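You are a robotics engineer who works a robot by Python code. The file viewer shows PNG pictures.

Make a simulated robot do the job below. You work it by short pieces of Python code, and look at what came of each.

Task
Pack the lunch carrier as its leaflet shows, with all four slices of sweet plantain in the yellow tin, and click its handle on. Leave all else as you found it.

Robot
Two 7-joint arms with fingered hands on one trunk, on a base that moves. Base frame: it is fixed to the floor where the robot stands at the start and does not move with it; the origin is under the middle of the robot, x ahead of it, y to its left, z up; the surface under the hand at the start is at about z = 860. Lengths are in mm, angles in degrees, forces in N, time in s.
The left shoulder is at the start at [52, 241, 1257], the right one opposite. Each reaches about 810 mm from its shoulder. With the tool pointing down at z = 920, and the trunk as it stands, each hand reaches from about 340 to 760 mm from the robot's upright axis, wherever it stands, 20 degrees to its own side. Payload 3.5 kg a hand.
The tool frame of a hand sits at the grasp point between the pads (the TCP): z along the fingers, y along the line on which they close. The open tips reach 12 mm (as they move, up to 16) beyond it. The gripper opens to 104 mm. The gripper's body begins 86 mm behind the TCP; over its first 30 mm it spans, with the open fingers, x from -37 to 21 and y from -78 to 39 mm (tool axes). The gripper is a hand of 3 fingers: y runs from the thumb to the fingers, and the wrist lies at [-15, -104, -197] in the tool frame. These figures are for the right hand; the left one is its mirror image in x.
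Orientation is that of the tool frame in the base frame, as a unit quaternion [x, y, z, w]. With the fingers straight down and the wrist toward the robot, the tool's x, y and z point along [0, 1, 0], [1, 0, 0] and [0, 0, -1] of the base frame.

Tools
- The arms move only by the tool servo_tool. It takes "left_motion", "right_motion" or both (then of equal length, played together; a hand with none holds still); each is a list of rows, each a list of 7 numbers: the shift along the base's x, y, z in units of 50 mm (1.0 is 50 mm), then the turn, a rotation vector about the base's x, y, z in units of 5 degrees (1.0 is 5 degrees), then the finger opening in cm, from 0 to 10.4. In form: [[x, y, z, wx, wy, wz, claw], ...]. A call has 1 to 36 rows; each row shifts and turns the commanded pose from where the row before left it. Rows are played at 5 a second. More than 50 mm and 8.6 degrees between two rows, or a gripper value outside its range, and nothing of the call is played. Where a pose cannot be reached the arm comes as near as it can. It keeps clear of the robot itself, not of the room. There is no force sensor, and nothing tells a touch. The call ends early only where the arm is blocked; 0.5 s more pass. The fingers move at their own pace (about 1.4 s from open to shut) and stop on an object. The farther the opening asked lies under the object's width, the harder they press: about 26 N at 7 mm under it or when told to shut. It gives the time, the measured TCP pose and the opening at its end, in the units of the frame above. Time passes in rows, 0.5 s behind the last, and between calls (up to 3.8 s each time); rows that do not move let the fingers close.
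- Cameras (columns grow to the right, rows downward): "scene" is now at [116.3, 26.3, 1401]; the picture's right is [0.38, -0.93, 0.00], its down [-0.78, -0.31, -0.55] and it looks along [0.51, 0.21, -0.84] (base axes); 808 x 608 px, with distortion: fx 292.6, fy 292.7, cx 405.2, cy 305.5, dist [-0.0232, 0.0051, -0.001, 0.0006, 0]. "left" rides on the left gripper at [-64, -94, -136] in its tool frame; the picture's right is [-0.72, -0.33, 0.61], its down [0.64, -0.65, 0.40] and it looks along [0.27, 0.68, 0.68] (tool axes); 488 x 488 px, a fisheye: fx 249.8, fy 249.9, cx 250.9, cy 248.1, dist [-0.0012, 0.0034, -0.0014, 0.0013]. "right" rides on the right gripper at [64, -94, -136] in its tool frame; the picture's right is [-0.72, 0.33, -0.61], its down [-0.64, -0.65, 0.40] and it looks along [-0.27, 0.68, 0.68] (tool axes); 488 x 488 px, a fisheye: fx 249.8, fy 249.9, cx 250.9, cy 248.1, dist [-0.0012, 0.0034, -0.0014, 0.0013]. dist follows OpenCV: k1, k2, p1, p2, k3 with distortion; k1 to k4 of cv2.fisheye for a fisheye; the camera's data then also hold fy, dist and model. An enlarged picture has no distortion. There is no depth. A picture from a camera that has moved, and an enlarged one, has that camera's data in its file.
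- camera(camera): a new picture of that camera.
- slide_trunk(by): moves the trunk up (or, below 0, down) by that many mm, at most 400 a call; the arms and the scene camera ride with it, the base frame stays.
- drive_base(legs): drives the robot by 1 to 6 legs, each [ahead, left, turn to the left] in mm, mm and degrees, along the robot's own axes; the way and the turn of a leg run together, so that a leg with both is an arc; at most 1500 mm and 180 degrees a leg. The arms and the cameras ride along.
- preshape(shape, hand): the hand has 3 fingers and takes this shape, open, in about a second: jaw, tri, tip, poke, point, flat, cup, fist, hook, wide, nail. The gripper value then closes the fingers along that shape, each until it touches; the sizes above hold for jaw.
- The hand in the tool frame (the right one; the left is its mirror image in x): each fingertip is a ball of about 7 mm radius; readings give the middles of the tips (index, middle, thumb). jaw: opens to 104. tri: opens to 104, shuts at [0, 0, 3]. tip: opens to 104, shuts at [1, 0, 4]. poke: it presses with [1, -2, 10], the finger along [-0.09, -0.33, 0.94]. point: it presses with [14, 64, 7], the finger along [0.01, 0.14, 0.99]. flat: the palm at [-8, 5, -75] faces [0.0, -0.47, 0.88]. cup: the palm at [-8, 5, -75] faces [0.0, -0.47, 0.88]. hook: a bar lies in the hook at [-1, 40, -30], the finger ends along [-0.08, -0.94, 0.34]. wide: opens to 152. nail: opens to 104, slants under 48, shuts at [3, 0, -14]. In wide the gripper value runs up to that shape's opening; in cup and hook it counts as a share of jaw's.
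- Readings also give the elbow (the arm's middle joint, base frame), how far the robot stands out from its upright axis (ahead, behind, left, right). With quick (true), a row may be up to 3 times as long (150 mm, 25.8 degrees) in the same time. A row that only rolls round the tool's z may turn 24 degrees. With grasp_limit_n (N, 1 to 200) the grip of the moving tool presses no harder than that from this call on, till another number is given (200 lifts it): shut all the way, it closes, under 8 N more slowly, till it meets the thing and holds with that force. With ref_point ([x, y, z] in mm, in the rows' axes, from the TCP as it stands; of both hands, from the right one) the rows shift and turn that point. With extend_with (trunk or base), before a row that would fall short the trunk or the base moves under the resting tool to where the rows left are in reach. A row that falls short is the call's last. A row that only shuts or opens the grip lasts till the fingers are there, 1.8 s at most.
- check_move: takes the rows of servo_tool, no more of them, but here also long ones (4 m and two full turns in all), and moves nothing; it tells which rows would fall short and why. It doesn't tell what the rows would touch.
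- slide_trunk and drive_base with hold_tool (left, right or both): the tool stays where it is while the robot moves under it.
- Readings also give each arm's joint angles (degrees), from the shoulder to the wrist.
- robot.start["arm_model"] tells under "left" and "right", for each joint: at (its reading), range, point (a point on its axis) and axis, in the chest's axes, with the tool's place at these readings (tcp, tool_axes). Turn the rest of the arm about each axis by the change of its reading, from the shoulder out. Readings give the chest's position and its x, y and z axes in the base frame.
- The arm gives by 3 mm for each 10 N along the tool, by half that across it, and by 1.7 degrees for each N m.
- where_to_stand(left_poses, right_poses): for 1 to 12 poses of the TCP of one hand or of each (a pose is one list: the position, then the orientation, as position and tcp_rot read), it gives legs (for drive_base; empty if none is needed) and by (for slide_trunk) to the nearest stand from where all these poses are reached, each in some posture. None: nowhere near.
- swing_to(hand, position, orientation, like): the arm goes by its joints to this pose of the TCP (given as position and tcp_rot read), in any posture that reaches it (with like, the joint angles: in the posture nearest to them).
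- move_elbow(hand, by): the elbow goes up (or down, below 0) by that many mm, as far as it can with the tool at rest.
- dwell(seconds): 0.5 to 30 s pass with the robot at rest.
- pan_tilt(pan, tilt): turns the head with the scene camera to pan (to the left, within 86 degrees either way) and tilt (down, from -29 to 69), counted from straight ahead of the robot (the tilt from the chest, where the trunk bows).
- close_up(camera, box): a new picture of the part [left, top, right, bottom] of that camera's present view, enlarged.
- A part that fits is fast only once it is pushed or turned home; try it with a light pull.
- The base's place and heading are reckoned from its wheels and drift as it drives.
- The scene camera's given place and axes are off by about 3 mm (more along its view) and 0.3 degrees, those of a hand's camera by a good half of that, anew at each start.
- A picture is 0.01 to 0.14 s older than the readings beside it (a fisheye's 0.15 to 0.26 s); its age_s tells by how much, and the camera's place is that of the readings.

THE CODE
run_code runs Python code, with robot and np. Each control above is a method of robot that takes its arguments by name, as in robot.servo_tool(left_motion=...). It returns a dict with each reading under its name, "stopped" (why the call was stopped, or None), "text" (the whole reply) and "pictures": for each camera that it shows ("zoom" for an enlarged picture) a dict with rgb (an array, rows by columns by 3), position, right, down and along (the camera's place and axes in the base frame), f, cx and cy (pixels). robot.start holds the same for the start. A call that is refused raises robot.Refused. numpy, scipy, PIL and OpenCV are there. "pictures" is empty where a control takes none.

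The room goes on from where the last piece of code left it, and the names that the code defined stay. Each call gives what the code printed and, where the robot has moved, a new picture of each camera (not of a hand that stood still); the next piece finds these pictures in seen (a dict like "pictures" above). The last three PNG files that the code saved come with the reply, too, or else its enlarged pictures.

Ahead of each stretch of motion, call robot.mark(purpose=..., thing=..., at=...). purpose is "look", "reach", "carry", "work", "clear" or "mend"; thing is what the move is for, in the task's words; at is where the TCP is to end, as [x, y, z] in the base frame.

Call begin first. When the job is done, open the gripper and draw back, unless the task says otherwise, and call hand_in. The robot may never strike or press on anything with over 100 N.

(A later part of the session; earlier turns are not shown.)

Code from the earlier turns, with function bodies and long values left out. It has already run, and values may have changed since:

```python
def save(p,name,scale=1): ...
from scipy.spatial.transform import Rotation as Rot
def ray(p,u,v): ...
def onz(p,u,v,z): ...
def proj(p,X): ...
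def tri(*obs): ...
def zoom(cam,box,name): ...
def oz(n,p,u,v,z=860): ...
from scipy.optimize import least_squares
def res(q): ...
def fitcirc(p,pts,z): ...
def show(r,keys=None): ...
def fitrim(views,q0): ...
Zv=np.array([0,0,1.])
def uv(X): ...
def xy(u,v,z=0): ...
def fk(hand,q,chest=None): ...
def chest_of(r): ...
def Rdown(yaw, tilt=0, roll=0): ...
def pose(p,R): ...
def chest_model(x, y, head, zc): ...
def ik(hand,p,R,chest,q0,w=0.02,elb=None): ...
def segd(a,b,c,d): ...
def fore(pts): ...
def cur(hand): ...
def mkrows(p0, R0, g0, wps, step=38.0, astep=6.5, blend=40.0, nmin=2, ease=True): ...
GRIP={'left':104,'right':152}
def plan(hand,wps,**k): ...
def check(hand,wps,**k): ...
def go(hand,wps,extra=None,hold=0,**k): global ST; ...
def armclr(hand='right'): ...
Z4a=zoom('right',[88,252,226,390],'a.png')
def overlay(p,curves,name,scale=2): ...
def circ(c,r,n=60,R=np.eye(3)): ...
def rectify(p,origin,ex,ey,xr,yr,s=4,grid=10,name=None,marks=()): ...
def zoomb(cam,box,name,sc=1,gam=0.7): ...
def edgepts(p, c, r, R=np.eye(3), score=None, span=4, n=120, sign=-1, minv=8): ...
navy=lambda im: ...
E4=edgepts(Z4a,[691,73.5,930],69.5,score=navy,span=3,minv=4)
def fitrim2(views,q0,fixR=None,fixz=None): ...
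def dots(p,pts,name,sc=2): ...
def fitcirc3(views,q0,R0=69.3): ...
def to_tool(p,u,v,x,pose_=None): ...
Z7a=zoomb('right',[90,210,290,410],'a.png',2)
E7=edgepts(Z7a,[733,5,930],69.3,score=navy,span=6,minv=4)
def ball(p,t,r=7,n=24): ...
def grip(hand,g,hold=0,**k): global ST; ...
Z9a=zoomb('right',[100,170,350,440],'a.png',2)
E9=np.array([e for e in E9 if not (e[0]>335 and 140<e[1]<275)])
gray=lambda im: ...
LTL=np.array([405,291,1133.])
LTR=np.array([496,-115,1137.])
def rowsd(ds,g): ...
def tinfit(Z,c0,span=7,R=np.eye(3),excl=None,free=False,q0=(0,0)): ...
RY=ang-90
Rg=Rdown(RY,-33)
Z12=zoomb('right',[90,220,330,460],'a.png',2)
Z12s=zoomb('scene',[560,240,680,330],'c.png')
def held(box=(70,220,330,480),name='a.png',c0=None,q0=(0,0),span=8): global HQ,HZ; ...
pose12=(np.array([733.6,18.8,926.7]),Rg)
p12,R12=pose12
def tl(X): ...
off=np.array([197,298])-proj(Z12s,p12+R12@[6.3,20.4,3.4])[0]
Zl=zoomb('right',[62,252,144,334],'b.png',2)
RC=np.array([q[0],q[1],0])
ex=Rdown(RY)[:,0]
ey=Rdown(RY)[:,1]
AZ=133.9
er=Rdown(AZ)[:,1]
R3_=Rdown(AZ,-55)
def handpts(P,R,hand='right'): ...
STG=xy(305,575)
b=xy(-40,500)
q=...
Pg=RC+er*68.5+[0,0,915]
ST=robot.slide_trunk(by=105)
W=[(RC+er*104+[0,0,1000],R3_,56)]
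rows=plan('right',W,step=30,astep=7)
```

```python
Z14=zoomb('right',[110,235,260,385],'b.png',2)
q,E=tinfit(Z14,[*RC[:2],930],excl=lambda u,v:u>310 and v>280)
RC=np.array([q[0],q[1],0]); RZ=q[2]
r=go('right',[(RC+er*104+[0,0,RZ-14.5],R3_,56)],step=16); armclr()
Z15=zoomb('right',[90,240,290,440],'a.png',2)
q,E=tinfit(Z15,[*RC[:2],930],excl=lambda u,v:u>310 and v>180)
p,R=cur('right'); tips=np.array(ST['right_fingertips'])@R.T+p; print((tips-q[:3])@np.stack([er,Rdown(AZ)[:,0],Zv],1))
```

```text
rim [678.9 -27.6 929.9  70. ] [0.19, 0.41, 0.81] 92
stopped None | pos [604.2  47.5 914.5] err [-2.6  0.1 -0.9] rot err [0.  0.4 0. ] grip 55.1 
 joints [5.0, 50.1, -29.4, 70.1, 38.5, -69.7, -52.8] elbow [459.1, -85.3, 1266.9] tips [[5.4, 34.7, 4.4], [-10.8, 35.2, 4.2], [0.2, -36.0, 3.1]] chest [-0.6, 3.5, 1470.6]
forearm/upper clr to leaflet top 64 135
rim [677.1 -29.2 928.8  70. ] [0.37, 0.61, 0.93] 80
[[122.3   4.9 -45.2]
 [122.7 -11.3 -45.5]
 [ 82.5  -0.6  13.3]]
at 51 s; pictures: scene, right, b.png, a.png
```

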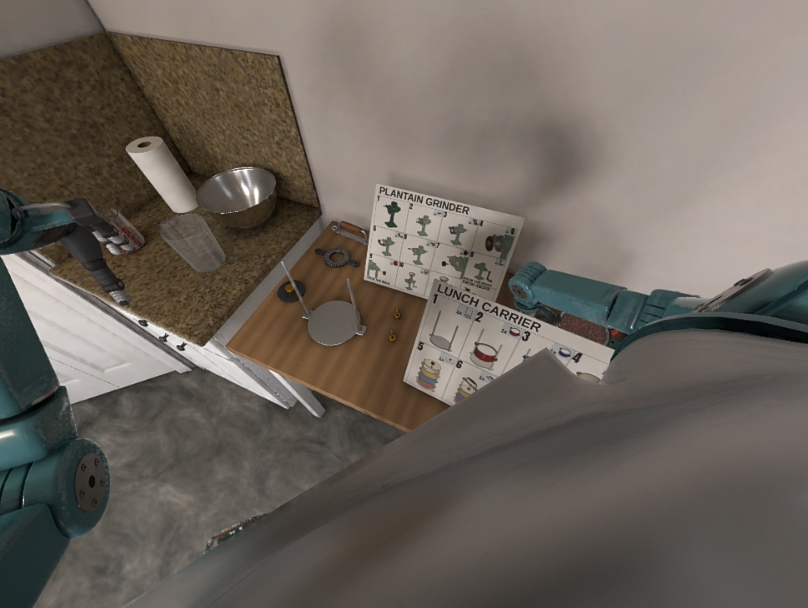

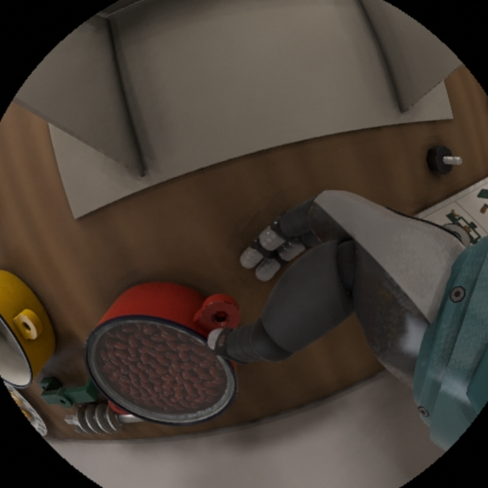

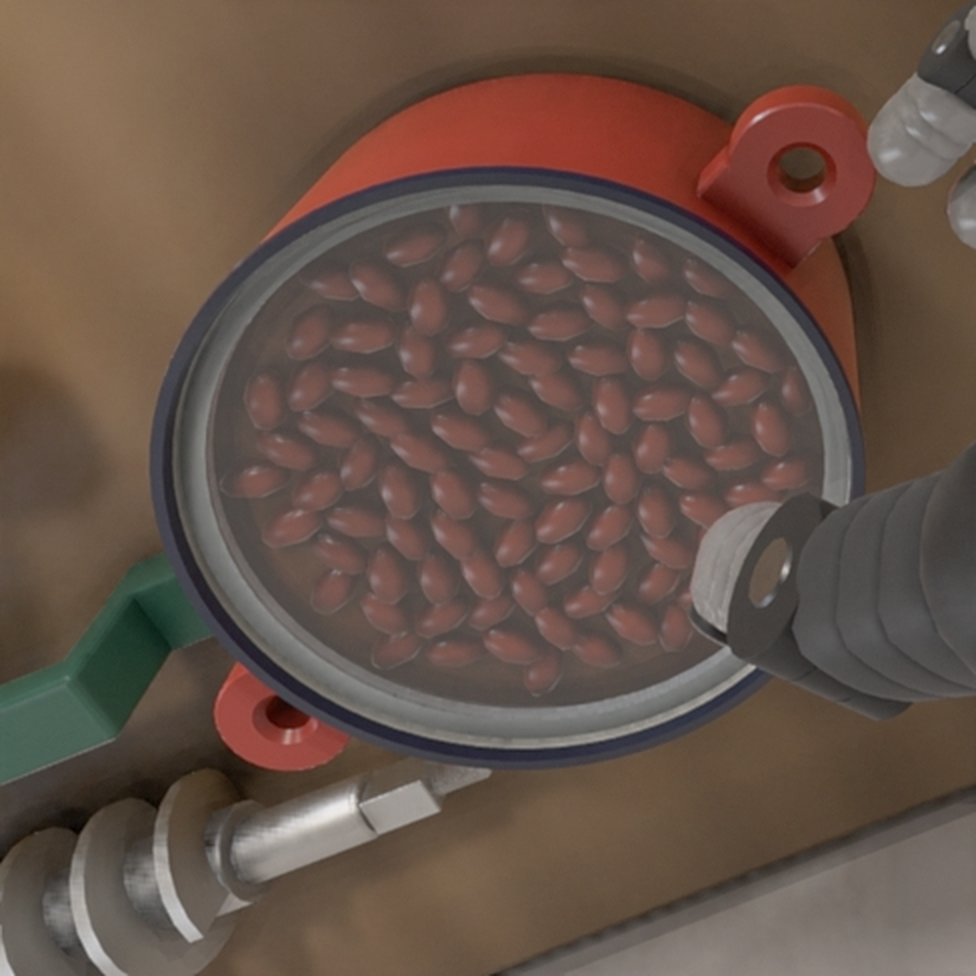

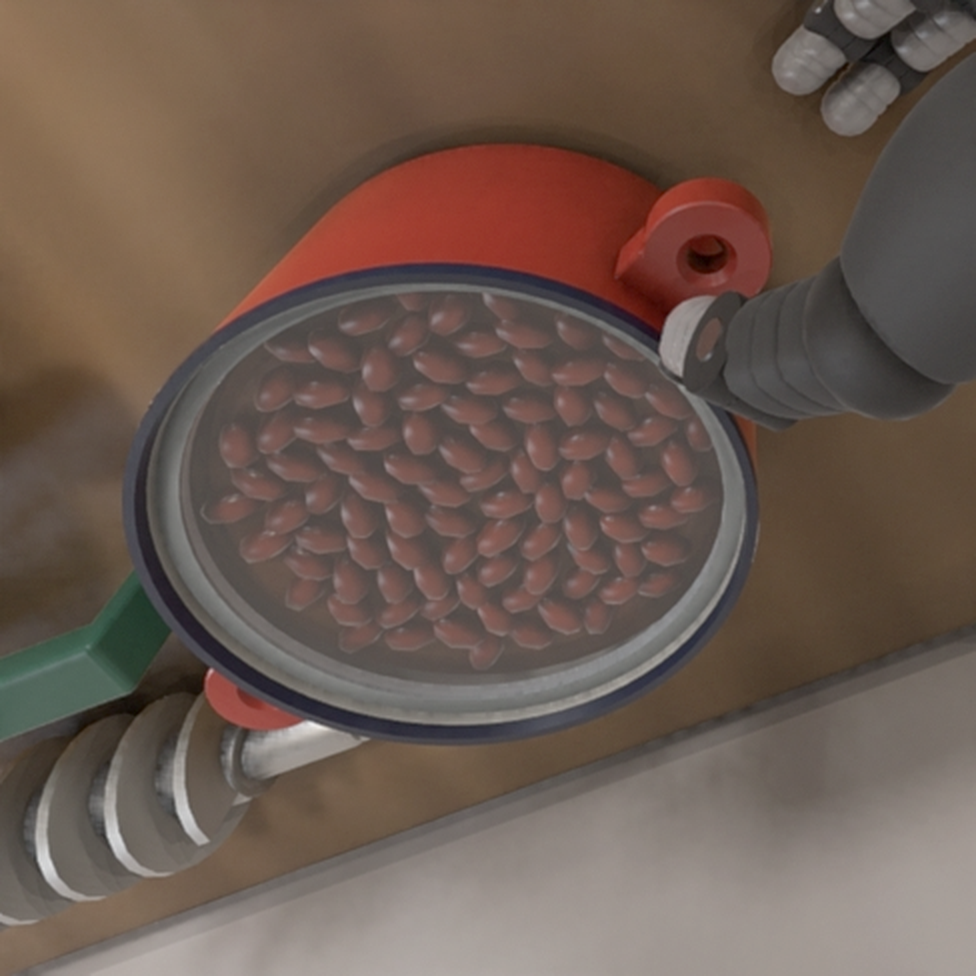

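```python
def rimres(q,O,D,R0,hb):
    n=Rot.from_rotvec([q[3]/57.3,q[4]/57.3,0]).apply([0,0,1])
    out=[]
    for h in (0,hb):
        c=q[:3]-n*h; t=((c-O)@n)/(D@n); out.append(np.linalg.norm(O+D*t[:,None]-c,axis=1)-R0)
    return np.minimum(*out)
def OD(Z,E):
    rays=[ray(Z,u,v) for u,v in np.array(E)[:,:2]]; return np.array([o for o,d in rays]),np.array([d for o,d in rays])
for nm,Z,EE,c in (('15',Z15,E,[677,-29,930]),('7',Z7a,E7,[736.6,0,930]),('9',Z9a,E9,[728,-2,930]),('4',Z4a,E4,[690,73,930])):
    O,D=OD(Z,EE)
    s=least_squares(lambda x:rimres(np.r_[x[:3],0,0],O,D,69.0,x[3]),[*c,2.5],loss='soft_l1',f_scale=.15); print(nm,s.x,np.percentile(abs(s.fun),[50,80]).round(2).tolist())
def tinfit(Z,c0,span=7,excl=None,free=False,q0=(0,0),hb=2.5,R0=69.0,score=None,minv=4):
    q=np.array([*c0,*q0],float)
    for sp in (span,2.5):
        Rq=Rot.from_rotvec([q[3]/57.3,q[4]/57.3,0]).as_matrix()
        E=edgepts(Z,q[:3]-Rq[:,2]*1.2,R0+.4,R=Rq,score=score or navy,span=sp,minv=minv)
        if excl is not None: E=np.array([e for e in E if not excl(e[0],e[1])])
        O,D=OD(Z,E)
        if free: s=least_squares(lambda x:rimres(x,O,D,R0,hb),q,loss='cauchy',f_scale=.3); q=s.x
        else: s=least_squares(lambda x:rimres(np.r_[x,q[3:]],O,D,R0,hb),q[:3],loss='cauchy',f_scale=.3); q[:3]=s.x
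    print('rim',q,np.percentile(abs(s.fun),[50,80,95]).round(2).tolist(),len(E)); return q,E
q,E=tinfit(Z15,[677,-29,930],excl=lambda u,v:u>320 and 140<v<230)
lug=onz(Z15,707/2,259/2,q[2]-13); print(lug,np.linalg.norm(lug[:2]-q[:2]),np.degrees(np.arctan2(*(lug[:2]-q[:2])[::-1])))
for dz in (11,12,13,14,15): lug=onz(Z15,707/2,259/2,q[2]-dz); print(dz,(lug-q[:3])@np.stack([er,Rdown(AZ)[:,0],Zv],1))
print((tips-q[:3])@np.stack([er,Rdown(AZ)[:,0],Zv],1),(p-q[:3])@np.stack([er,Rdown(AZ)[:,0],Zv],1))
L_=q[:3]+er*85.3
overlay(Z15,[circ(L_-[0,0,13],14.5,40),circ(L_-[0,0,24],14.5,40),circ(L_-[0,0,13],6.85,20),circ(q[:3],69,80),circ(q[:3]-[0,0,70],69,80)],'a.png',2)
```

```text
15 [680.  -31.5 927.    4. ] [0.06, 0.12]
7 [736.5   0.1 930.3   2.5] [0.07, 0.17]
9 [727.8  -2.2 931.    3.4] [0.07, 0.15]
4 [689.9  73.3 931.4   3.6] [0.06, 0.12]
rim [679.4 -31.3 927.3   0.    0. ] [0.18, 0.35, 0.64] 102
[621.9  30.1 914.3] 84.16913397342181 133.1594217677883
11 [ 85.2  -0.3 -11. ]
12 [ 84.7  -0.7 -12. ]
13 [ 84.2  -1.1 -13. ]
14 [ 83.6  -1.5 -14. ]
15 [ 83.1  -1.9 -15. ]
[[125.4   5.1 -43.6]
 [125.9 -11.1 -44. ]
 [ 85.7  -0.4  14.8]] [109.   -0.5 -12.8]
at 51 s; pictures: a.png
```

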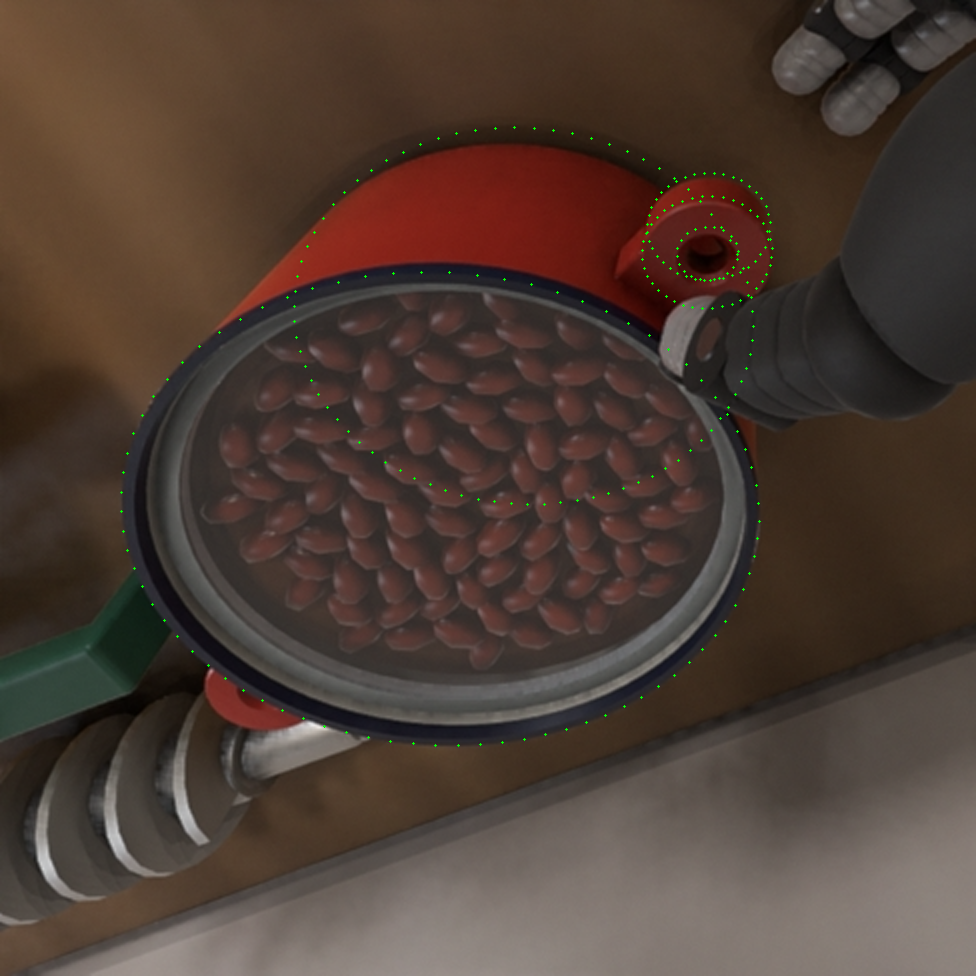

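```python
robot.mark(purpose='reach',thing='red tin',at=[632,18,914])
RC=np.array([q[0],q[1],0]); d=-40*er+1.5*Rdown(AZ)[:,0]+np.array([0,0,-1.2])
ST=robot.servo_tool(right_motion=rowsd([d*.15,d*.28,d*.28,d*.2,d*.09,[0,0,0]],56)+rowsd([[0,0,0]]*3,0)); GRIP['right']=0
show(ST,['right_pos','right_grip','right_fing','right_tcp']); armclr()
def held(c0,box=(80,250,280,450),name='a.png',q0=(0,0),span=8,az=None,**k):
    global HZ,HQ
    p,R=cur('right'); tips=np.array(ST['right_fingertips'])@R.T+p
    HZ=zoomb('right',box,name,2)
    th=proj(HZ,tips[2])[0]
    q,E=tinfit(HZ,c0,excl=lambda u,v:(u>th[0]-25 and abs(v-th[1]-10)<50),free=True,q0=q0,span=span,hb=3.7,**k)
    Rq=Rot.from_rotvec([q[3]/57.3,q[4]/57.3,0]).as_matrix(); t=(tips-q[:3])@Rq
    print('tips radial',np.linalg.norm(t[:,:2],axis=1),'height',t[:,2],'| centre in tool',R.T@(q[:3]-p),'normal in tool',np.round(R.T@Rq[:,2],3).tolist())
    dots(HZ,E,name); HQ=q; return q
held([*RC[:2],928]); Zb=zoomb('right',[200,250,290,340],'b.png',2)
```

```text
stopped None
right_position [633.4, 18.2, 915.2]
right_tcp_rot [-0.332, 0.82, -0.433, 0.174]
right_grip_width 21.6
right_fingertips [[5.6, 18.9, 2.1], [-11.8, 18.2, 4.2], [0.2, -15.0, 2.7]]
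forearm/upper clr to leaflet top 76 144
rim [680.8 -31.5 929.7  -0.1  -0.3] [0.05, 0.11, 0.23] 95
tips radial [77.9 76.6 58. ] height [-30.9 -31.6  -3.4] | centre in tool [  0.5 -50.7  48.5] normal in tool [0.004, -0.823, -0.568]
at 55 s; pictures: scene, right, a.png, b.png
```

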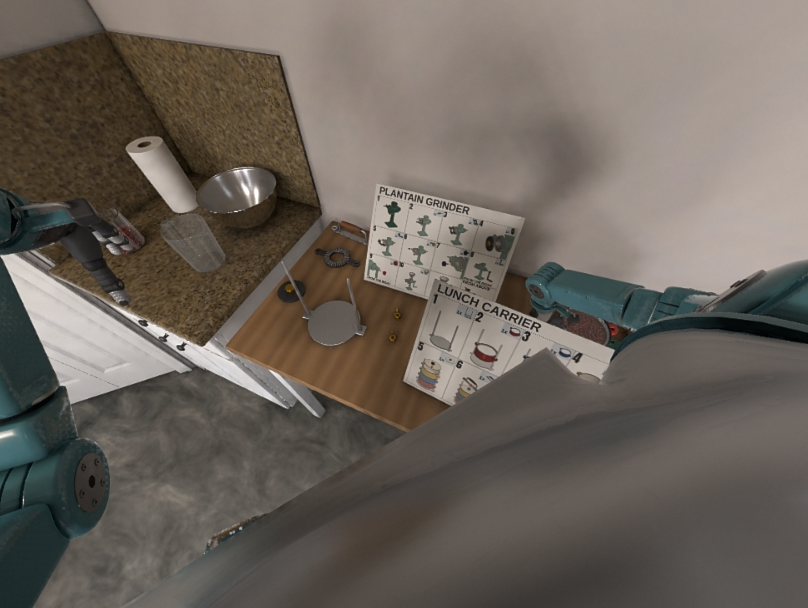

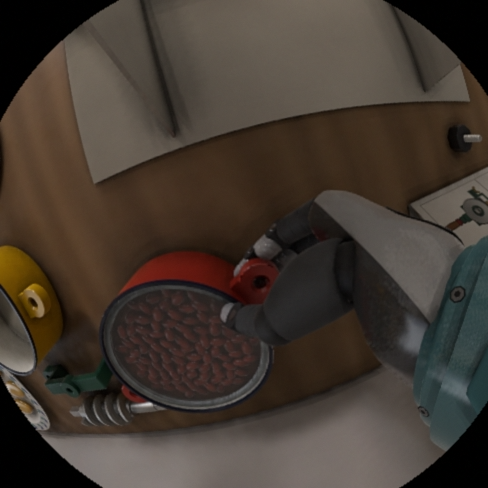

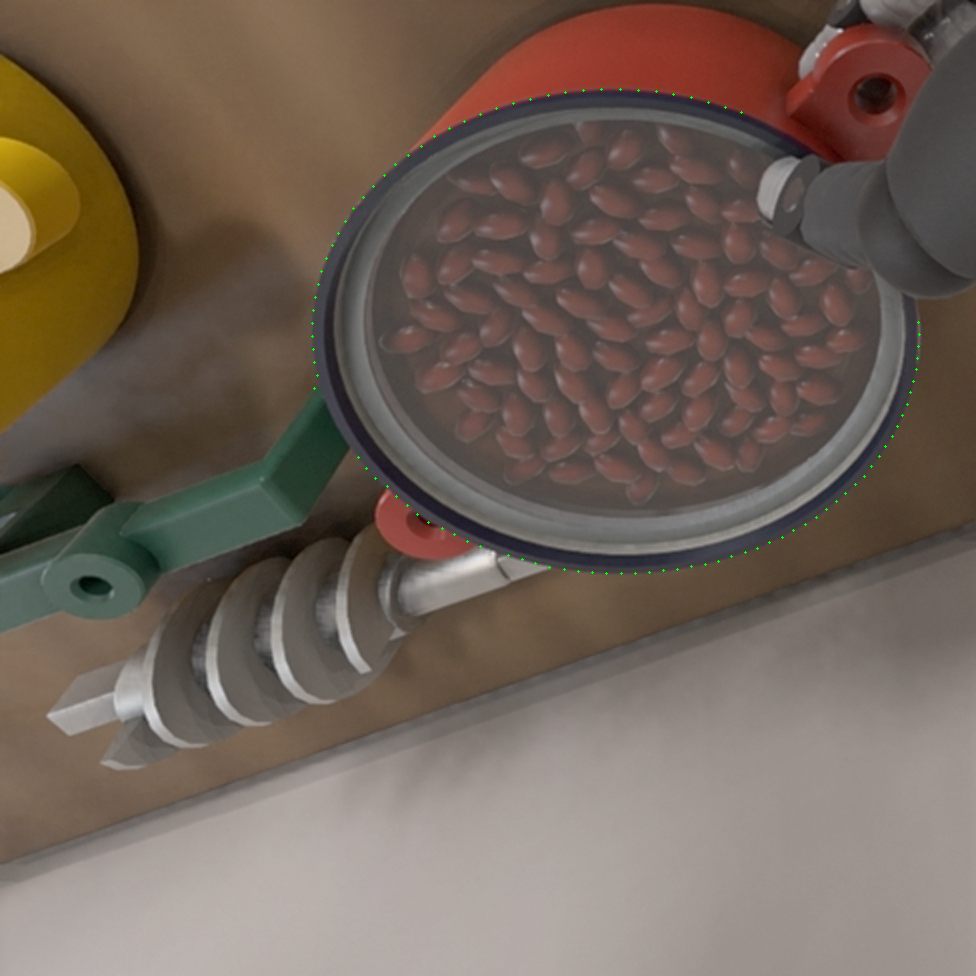

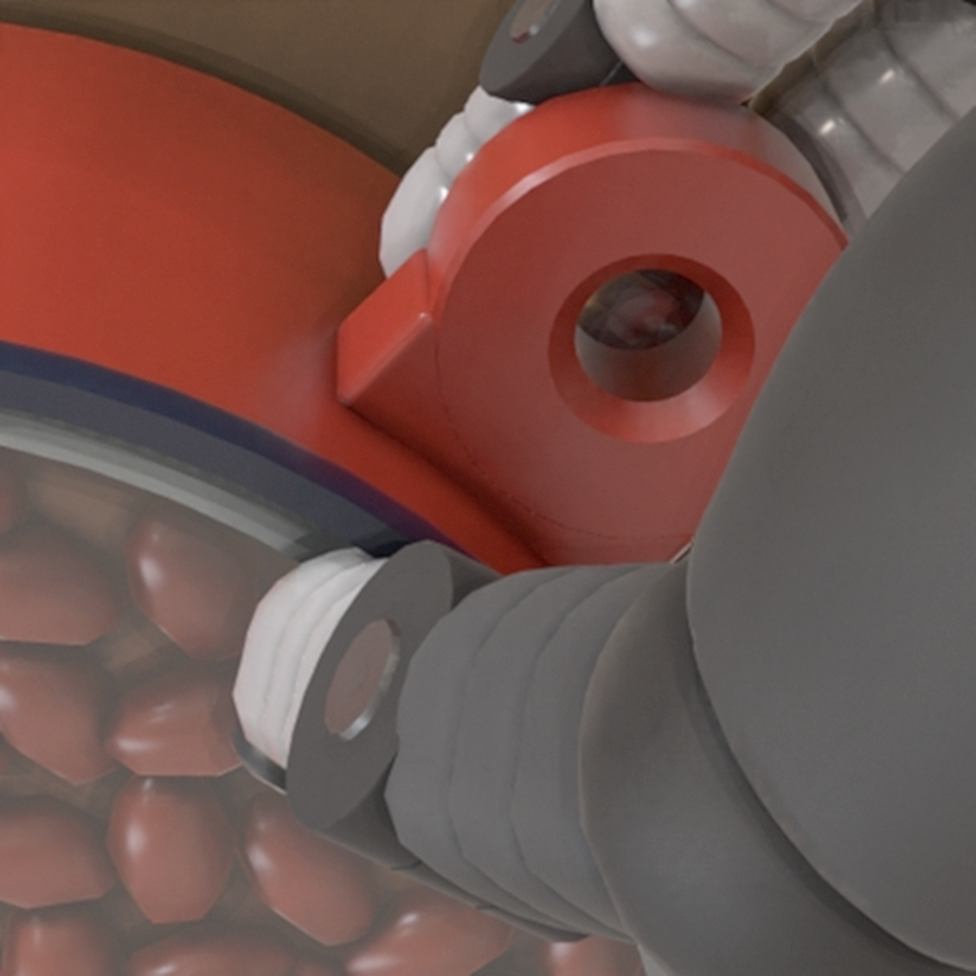

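```python
robot.mark(purpose='carry',thing='red tin',at=[float(x) for x in xy(310,507,915)])
ST=robot.servo_tool(right_motion=rowsd([[0,0,2],[0,0,4],[0,0,5],[0,0,6],[0,0,5],[0,0,3]],0))
show(ST,['right_pos','right_grip','right_fing','right_tcp'])
held([HQ[0],HQ[1],948],span=12); Zb=zoomb('right',[200,250,290,340],'b.png',2); Zs=zoomb('scene',[520,270,640,360],'c.png')
```

```text
stopped None
right_position [632.8, 15.6, 940.7]
right_tcp_rot [-0.333, 0.825, -0.424, 0.17]
right_grip_width 20.7
right_fingertips [[5.4, 18.2, 2.8], [-11.3, 18.2, 1.6], [2.2, -14.0, 2.2]]
rim [675.8 -39.9 942.6   8.6   4.6] [0.05, 0.1, 0.24] 97
tips radial [74.1 77.1 60.6] height [-31.  -31.2  -2. ] | centre in tool [  7.5 -42.2  55.6] normal in tool [0.048, -0.896, -0.441]
at 57 s; pictures: scene, right, a.png, b.png, c.png
```

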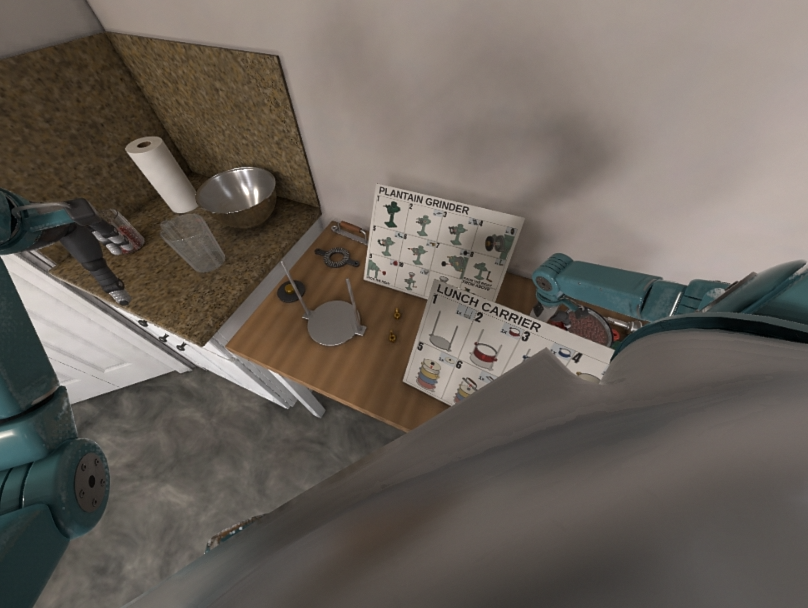

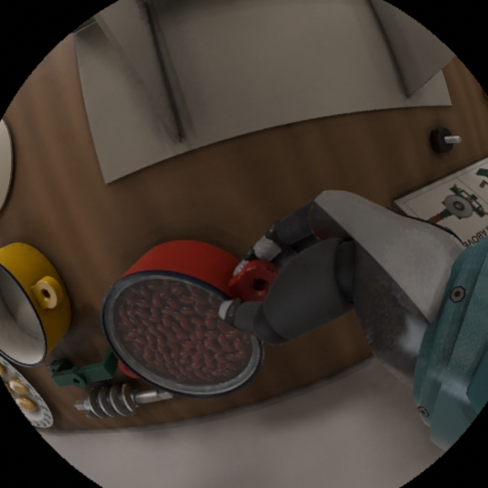

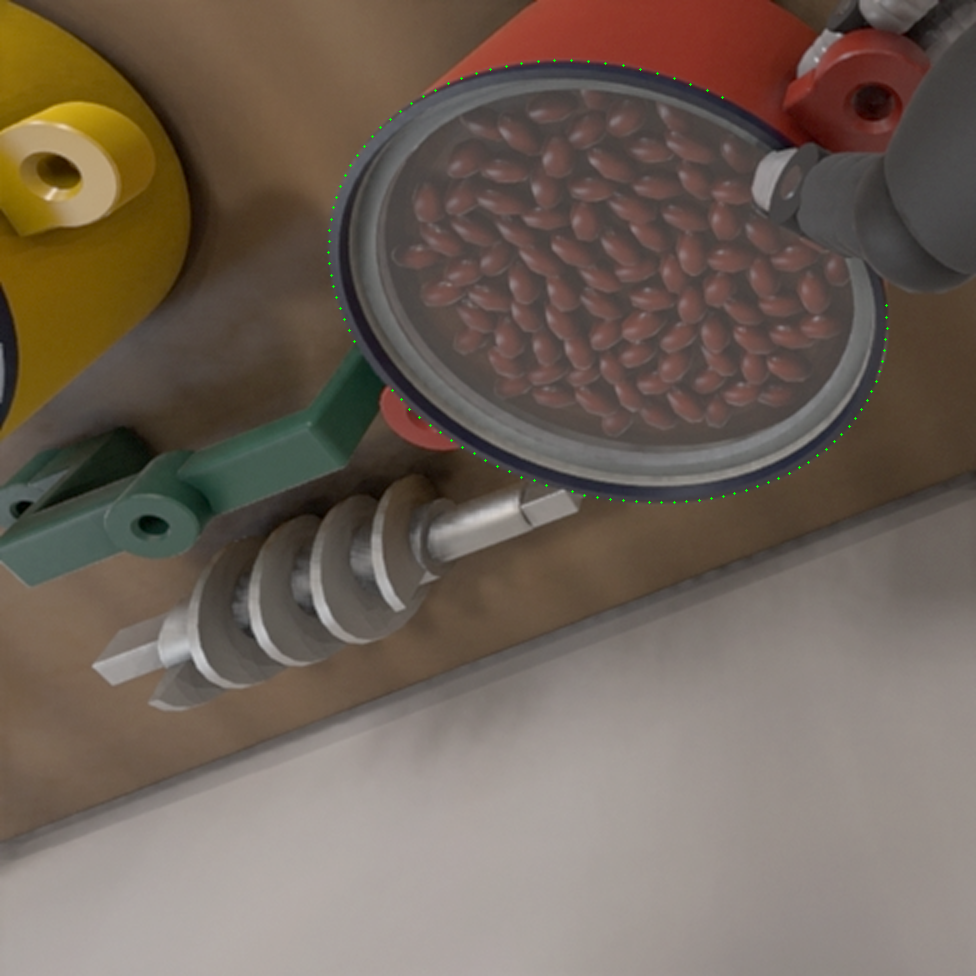

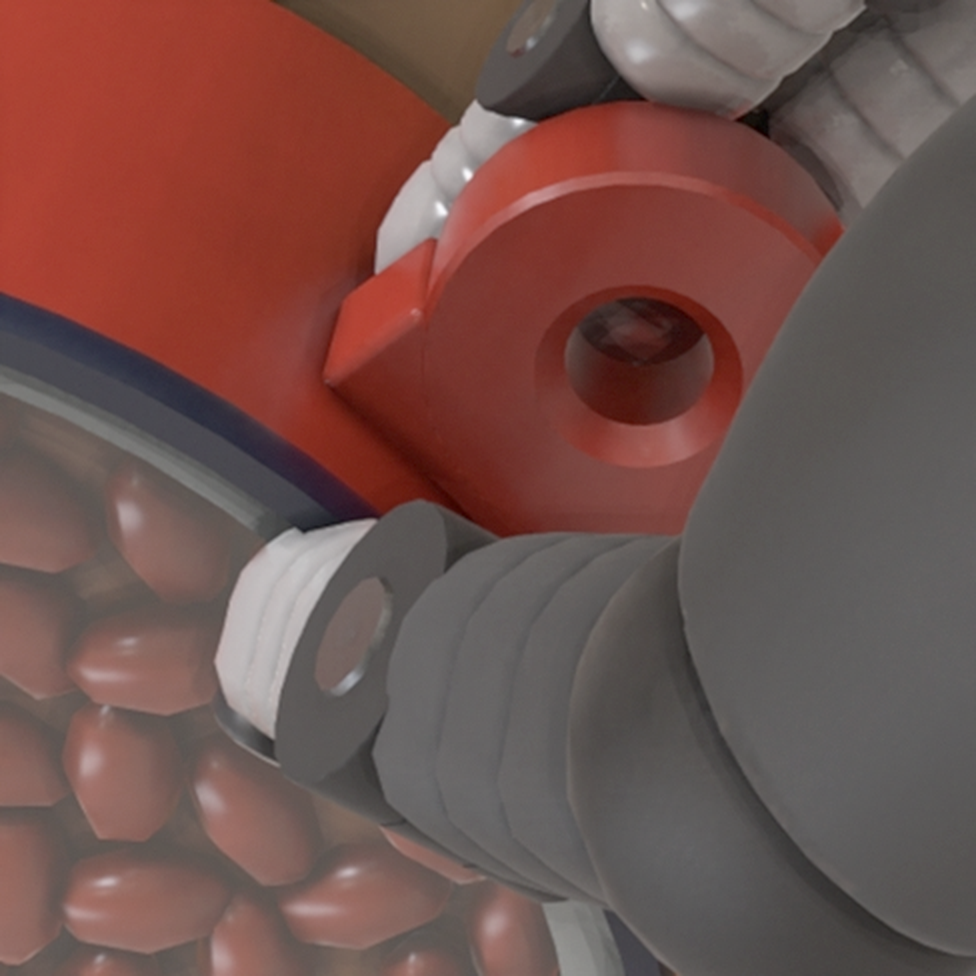

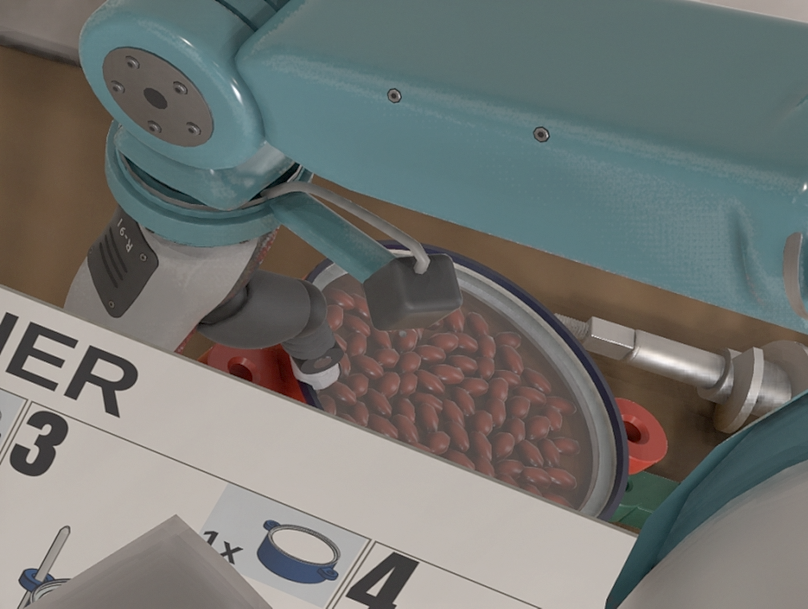

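```python
w=-np.array([8.6,4.6,0]); fr=[.1,.2,.25,.25,.15,.05]
ST=robot.servo_tool(right_motion=[[0,0,f*4/50,*(w*f/5),0] for f in fr])
show(ST,['right_pos','right_grip','right_fing','right_tcp']); armclr()
held([HQ[0]+2,HQ[1]-2,953],span=10,q0=(3,1.5)); Zb=zoomb('right',[200,250,290,340],'b.png',2); Zs=zoomb('scene',[520,270,640,360],'c.png')
```

```text
stopped None
right_position [632.8, 17.8, 942.4]
right_tcp_rot [-0.326, 0.781, -0.502, 0.178]
right_grip_width 20.7
right_fingertips [[5.4, 18.2, 2.8], [-11.3, 18.7, 2.8], [0.6, -13.1, 2.2]]
forearm/upper clr to leaflet top 81 143
rim [676.  -37.4 956.6  -0.9   0.9] [0.05, 0.13, 0.21] 95
tips radial [75.1 77.4 62.5] height [-31.5 -32.4  -3.2] | centre in tool [  7.4 -42.7  56.9] normal in tool [0.027, -0.901, -0.433]
at 58 s; pictures: scene, right, a.png, b.png, c.png
```

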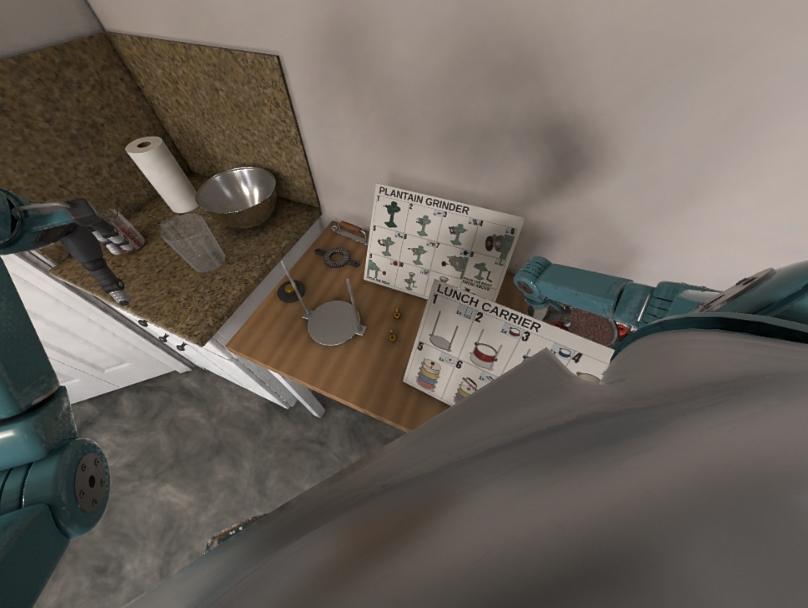

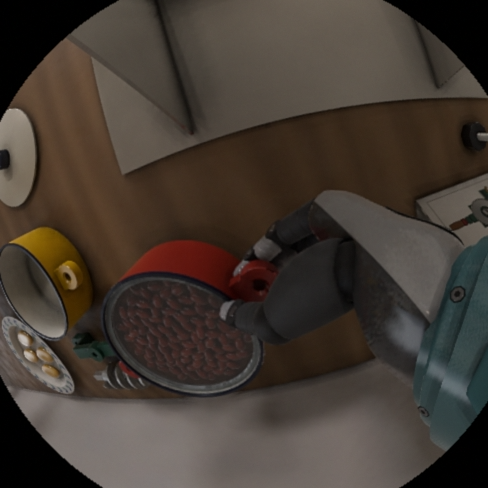

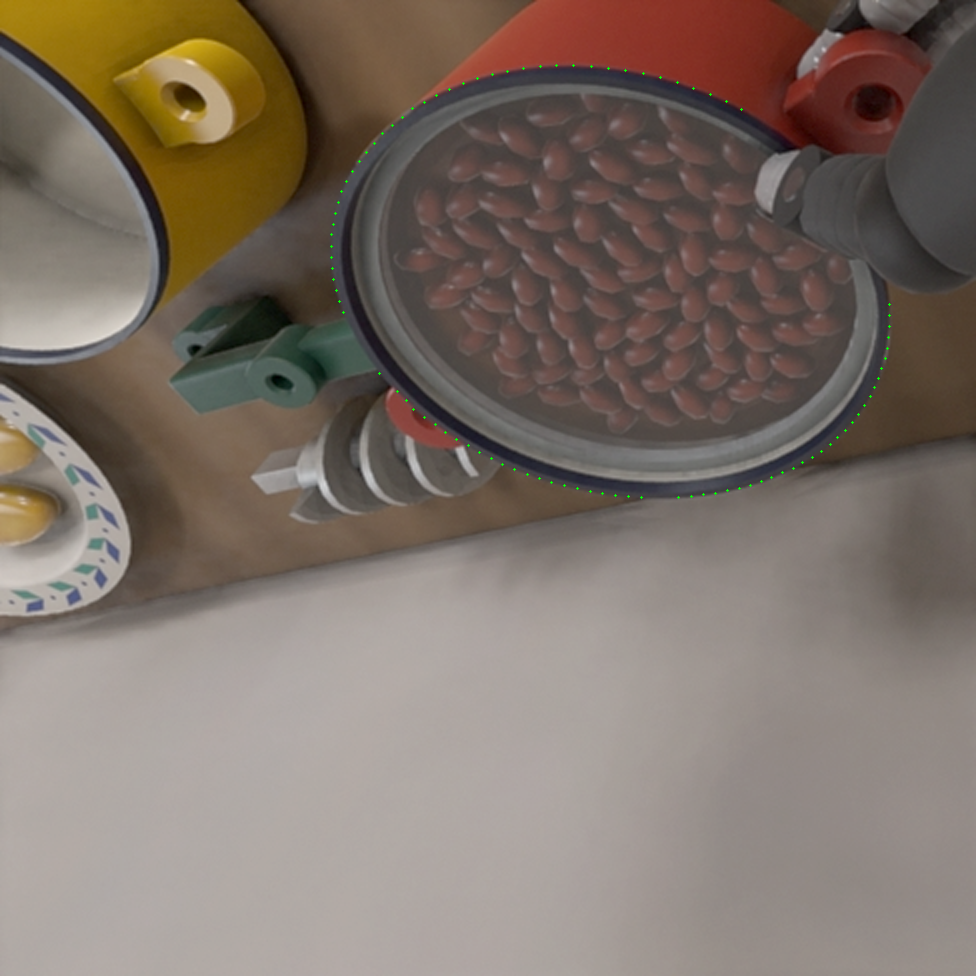

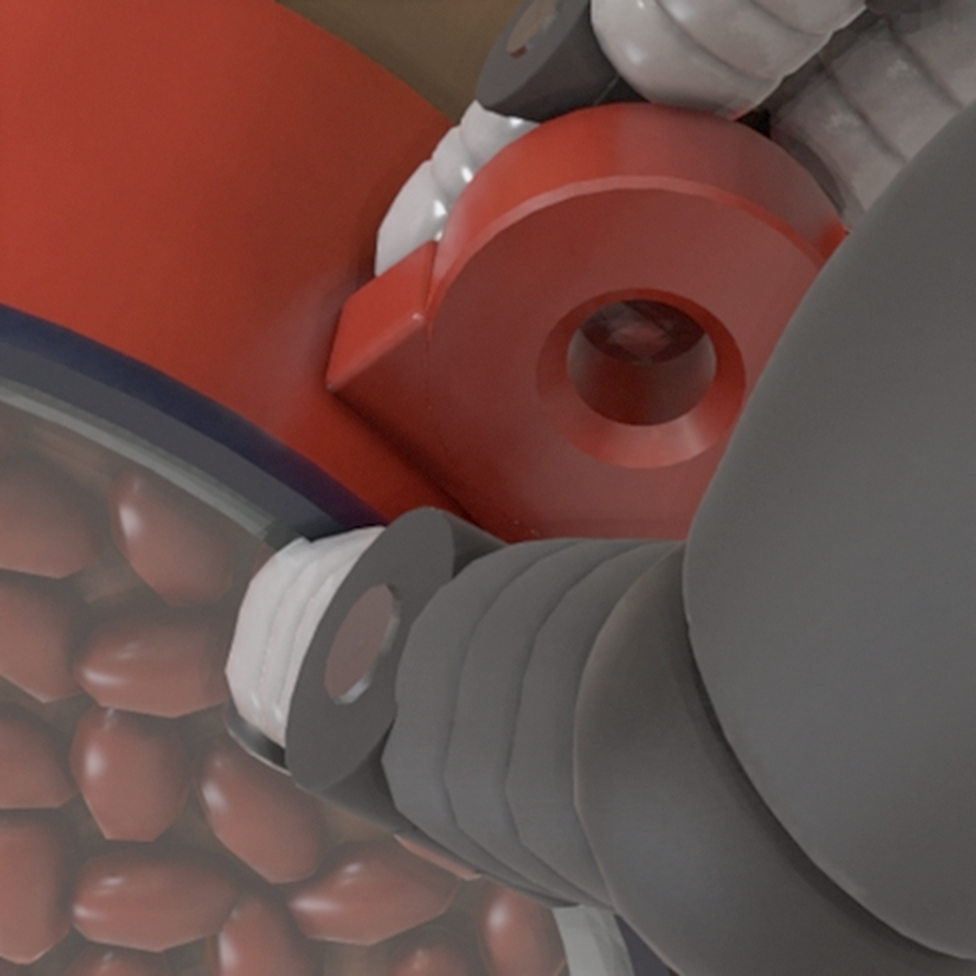

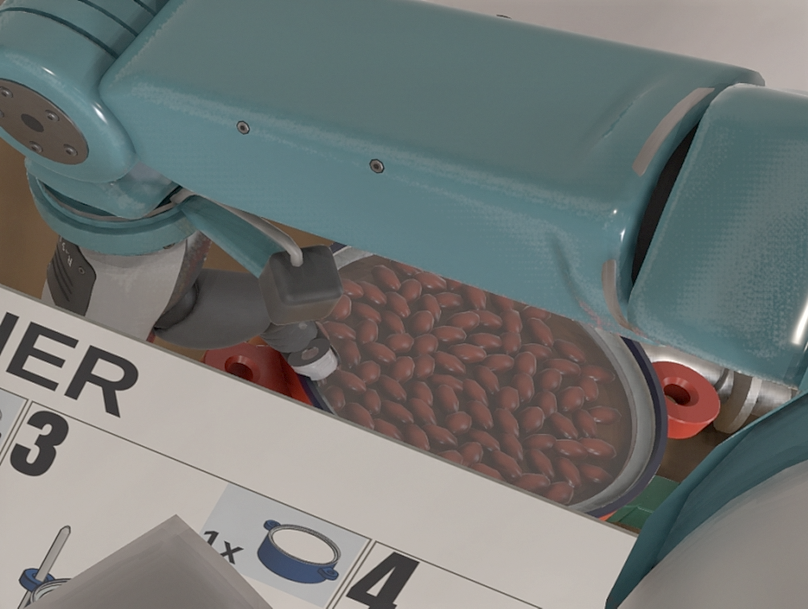

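```python
p,R=cur('right'); TIN_T=R.T@(HQ[:3]-p); NT=R.T@Rot.from_rotvec([HQ[3]/57.3,HQ[4]/57.3,0]).as_matrix()[:,2]
def held2(**k):
    p,R=cur('right'); n=R@NT; return held(p+R@TIN_T,q0=(-n[1]*57.3,n[0]*57.3),span=5,**k)
r=go('right',[(p+[0,0,115],R,0)],step=16); armclr()
ST=robot.slide_trunk(by=175); show(ST,['right_p','right_j','right_e','right_g','right_f','chest','trunk','left_p'])
held2();
```

```text
stopped None | pos [ 633.5   17.9 1059.2] err [0.7 0.1 1.8] rot err [-0.1 -0.1  0.1] grip 20.8 
 joints [-1.1, 69.5, -23.6, 93.9, 47.3, -88.6, -46.0] elbow [506.4, -117.7, 1355.1] tips [[5.4, 18.2, 2.8], [-11.3, 18.7, 2.8], [-0.2, -13.2, 1.5]] chest [2.5, 3.6, 1470.6]
forearm/upper clr to leaflet top 154 216
stopped None
left_position [-5.1, 567.3, 1466.5]
right_position [633.9, 16.4, 1232.9]
right_grip_width 20.8
right_fingertips [[5.4, 18.2, 2.8], [-12.0, 19.0, 2.9], [-0.2, -13.2, 1.5]]
right_joint angles [3.1, 71.2, -30.5, 93.0, 49.3, -86.5, -44.5]
right_elbow [509.4, -115.5, 1538.1]
chest position [1.4, -0.3, 1646.3]
chest axes [[0.3146, 0.9492, 0.0], [-0.9492, 0.3146, 0.0009], [0.0008, -0.0003, 1.0]]
trunk travel left (down, up) [-740.0, 14.0]
rim [ 677.8  -35.6 1244.3   -1.2    2.1] [0.09, 0.23, 0.44] 93
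tips radial [73. 75. 61.] height [-29.5 -30.4  -0.6] | centre in tool [  4.6 -39.4  56.4] normal in tool [0.008, -0.906, -0.423]
at 63 s; pictures: scene, right, left, a.png
```

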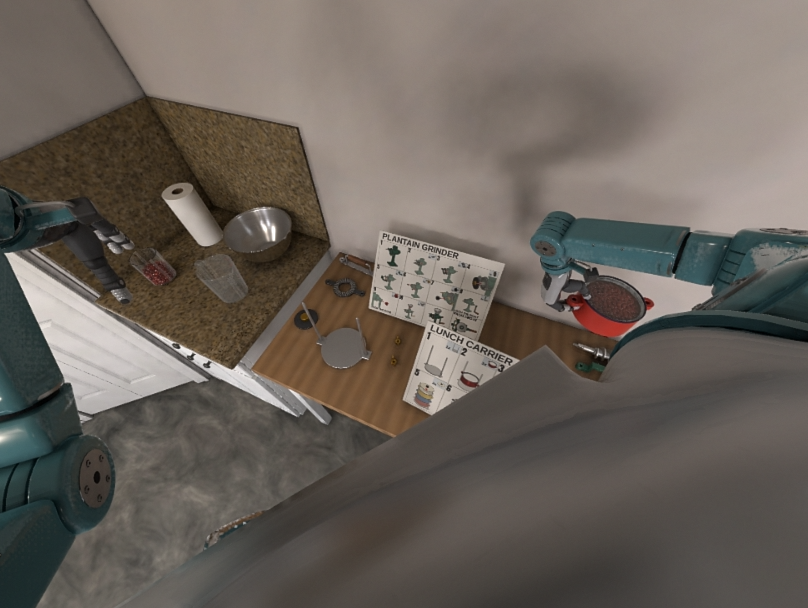

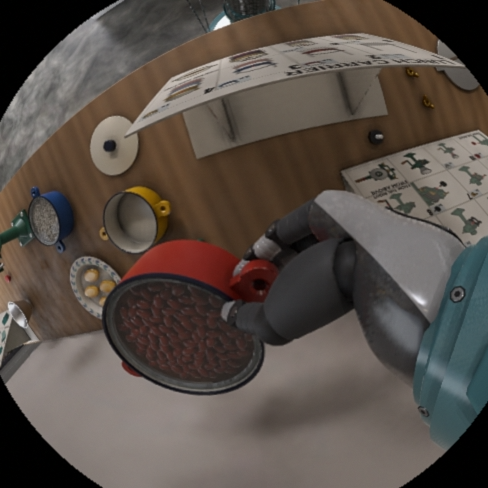

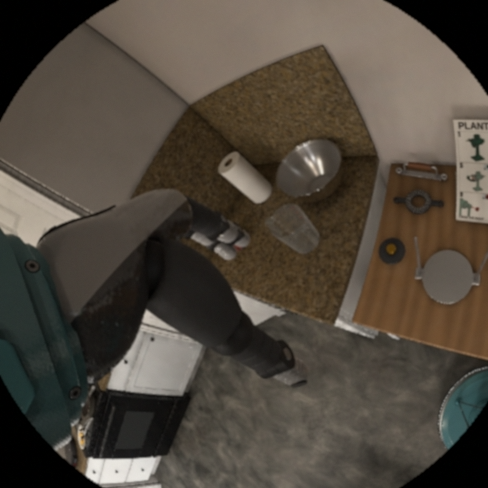

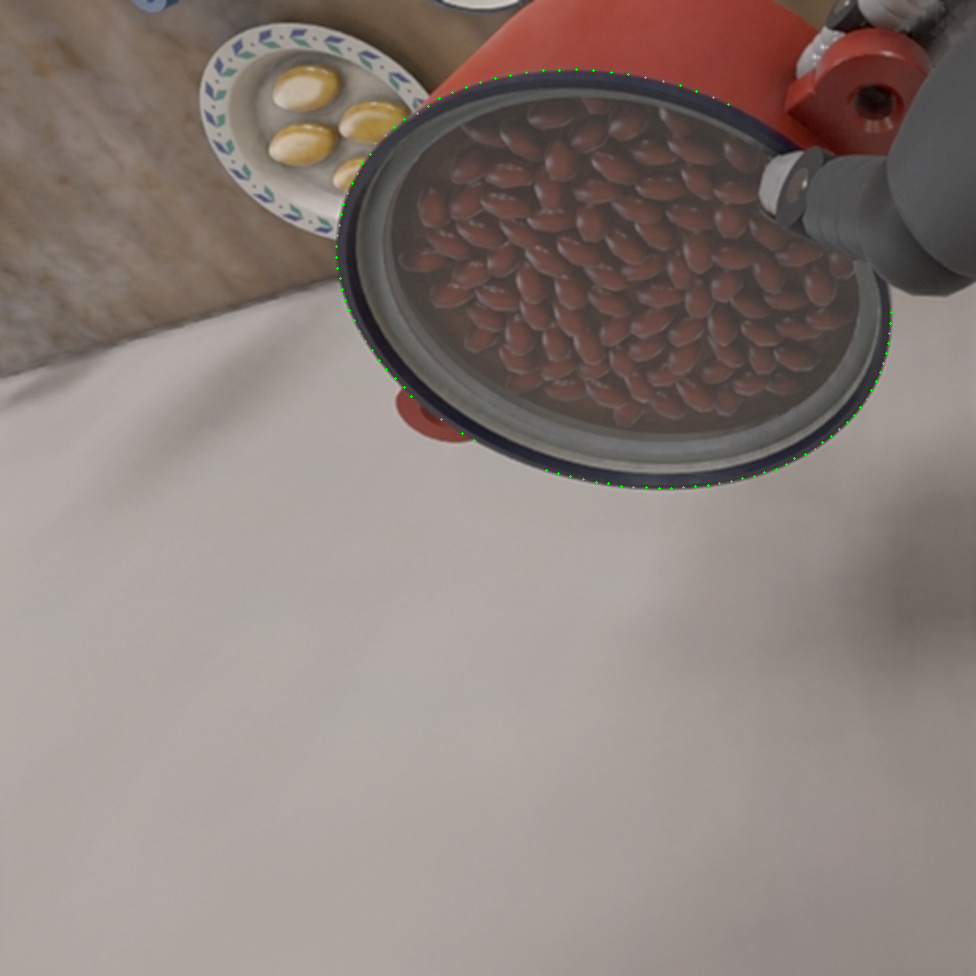

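```python
Zt=zoomb('right',[170,0,300,100],'b.png',2)
p,R=cur('right'); C=p+R@TIN_T
lug=onz(HZ,877/2,100/2,C[2]-12); LA=np.degrees(np.arctan2(*(lug-C)[[1,0]])); print(C,lug,np.linalg.norm((lug-C)[:2]),LA)
def Rz(a): return Rot.from_euler('z',a,degrees=True).as_matrix()
def tinpose(Cn,rel,R0_=None):
    Rn=Rz(rel)@(R if R0_ is None else R0_); return (np.array(Cn,float)-Rn@TIN_T,Rn,0)
fin=-18.2-LA
W=[tinpose([480,20,1246],fin*.31),tinpose([360,100,1246],fin*.55),tinpose([230,230,1246],fin*.79),tinpose([67,347,1246],fin)]
ch=chest_of(ST); qq=np.array(ST['right_joint angles'])
for w_ in W:
    qq,err,pts=ik('right',w_[0],w_[1],ch,qq); print('err %.1f'%err,qq.round(0),pts[3],pts[5])
rows=plan('right',W,step=22,astep=5,blend=50); print(len(rows),robot.check_move(right_motion=rows)['text'])
```

```text
[ 677.1  -38.8 1247.1] [ 621.3   31.4 1235.1] 89.65594902889683 128.4562862163096
err 0.0 [  16.   51.  -27.   87.   54. -111.   -2.] [ 475.8  -50.8 1461. ] [ 517.   221.3 1410.3]
err 0.0 [  16.   41.  -18.   85.   59. -113.   31.] [ 444.9  -29.3 1428.4] [ 506.2  243.2 1410.3]
err 0.0 [  13.   25.  -10.   92.   54. -109.   71.] [ 380.5  -11.1 1383.8] [ 432.   262.7 1410.3]
err 0.0 [  6.   1. -17. 103.  30. -99. 108.] [ 253.3   -1.4 1348.7] [ 257.3  271.6 1410.3]
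34 every row is in reach
right fingertips at the last pose, as now bent (base frame): [[139.0, 330.0, 1215.0], [135.0, 313.0, 1214.0], [125.0, 326.0, 1243.0]]
at 63 s; pictures: scene, b.png
```

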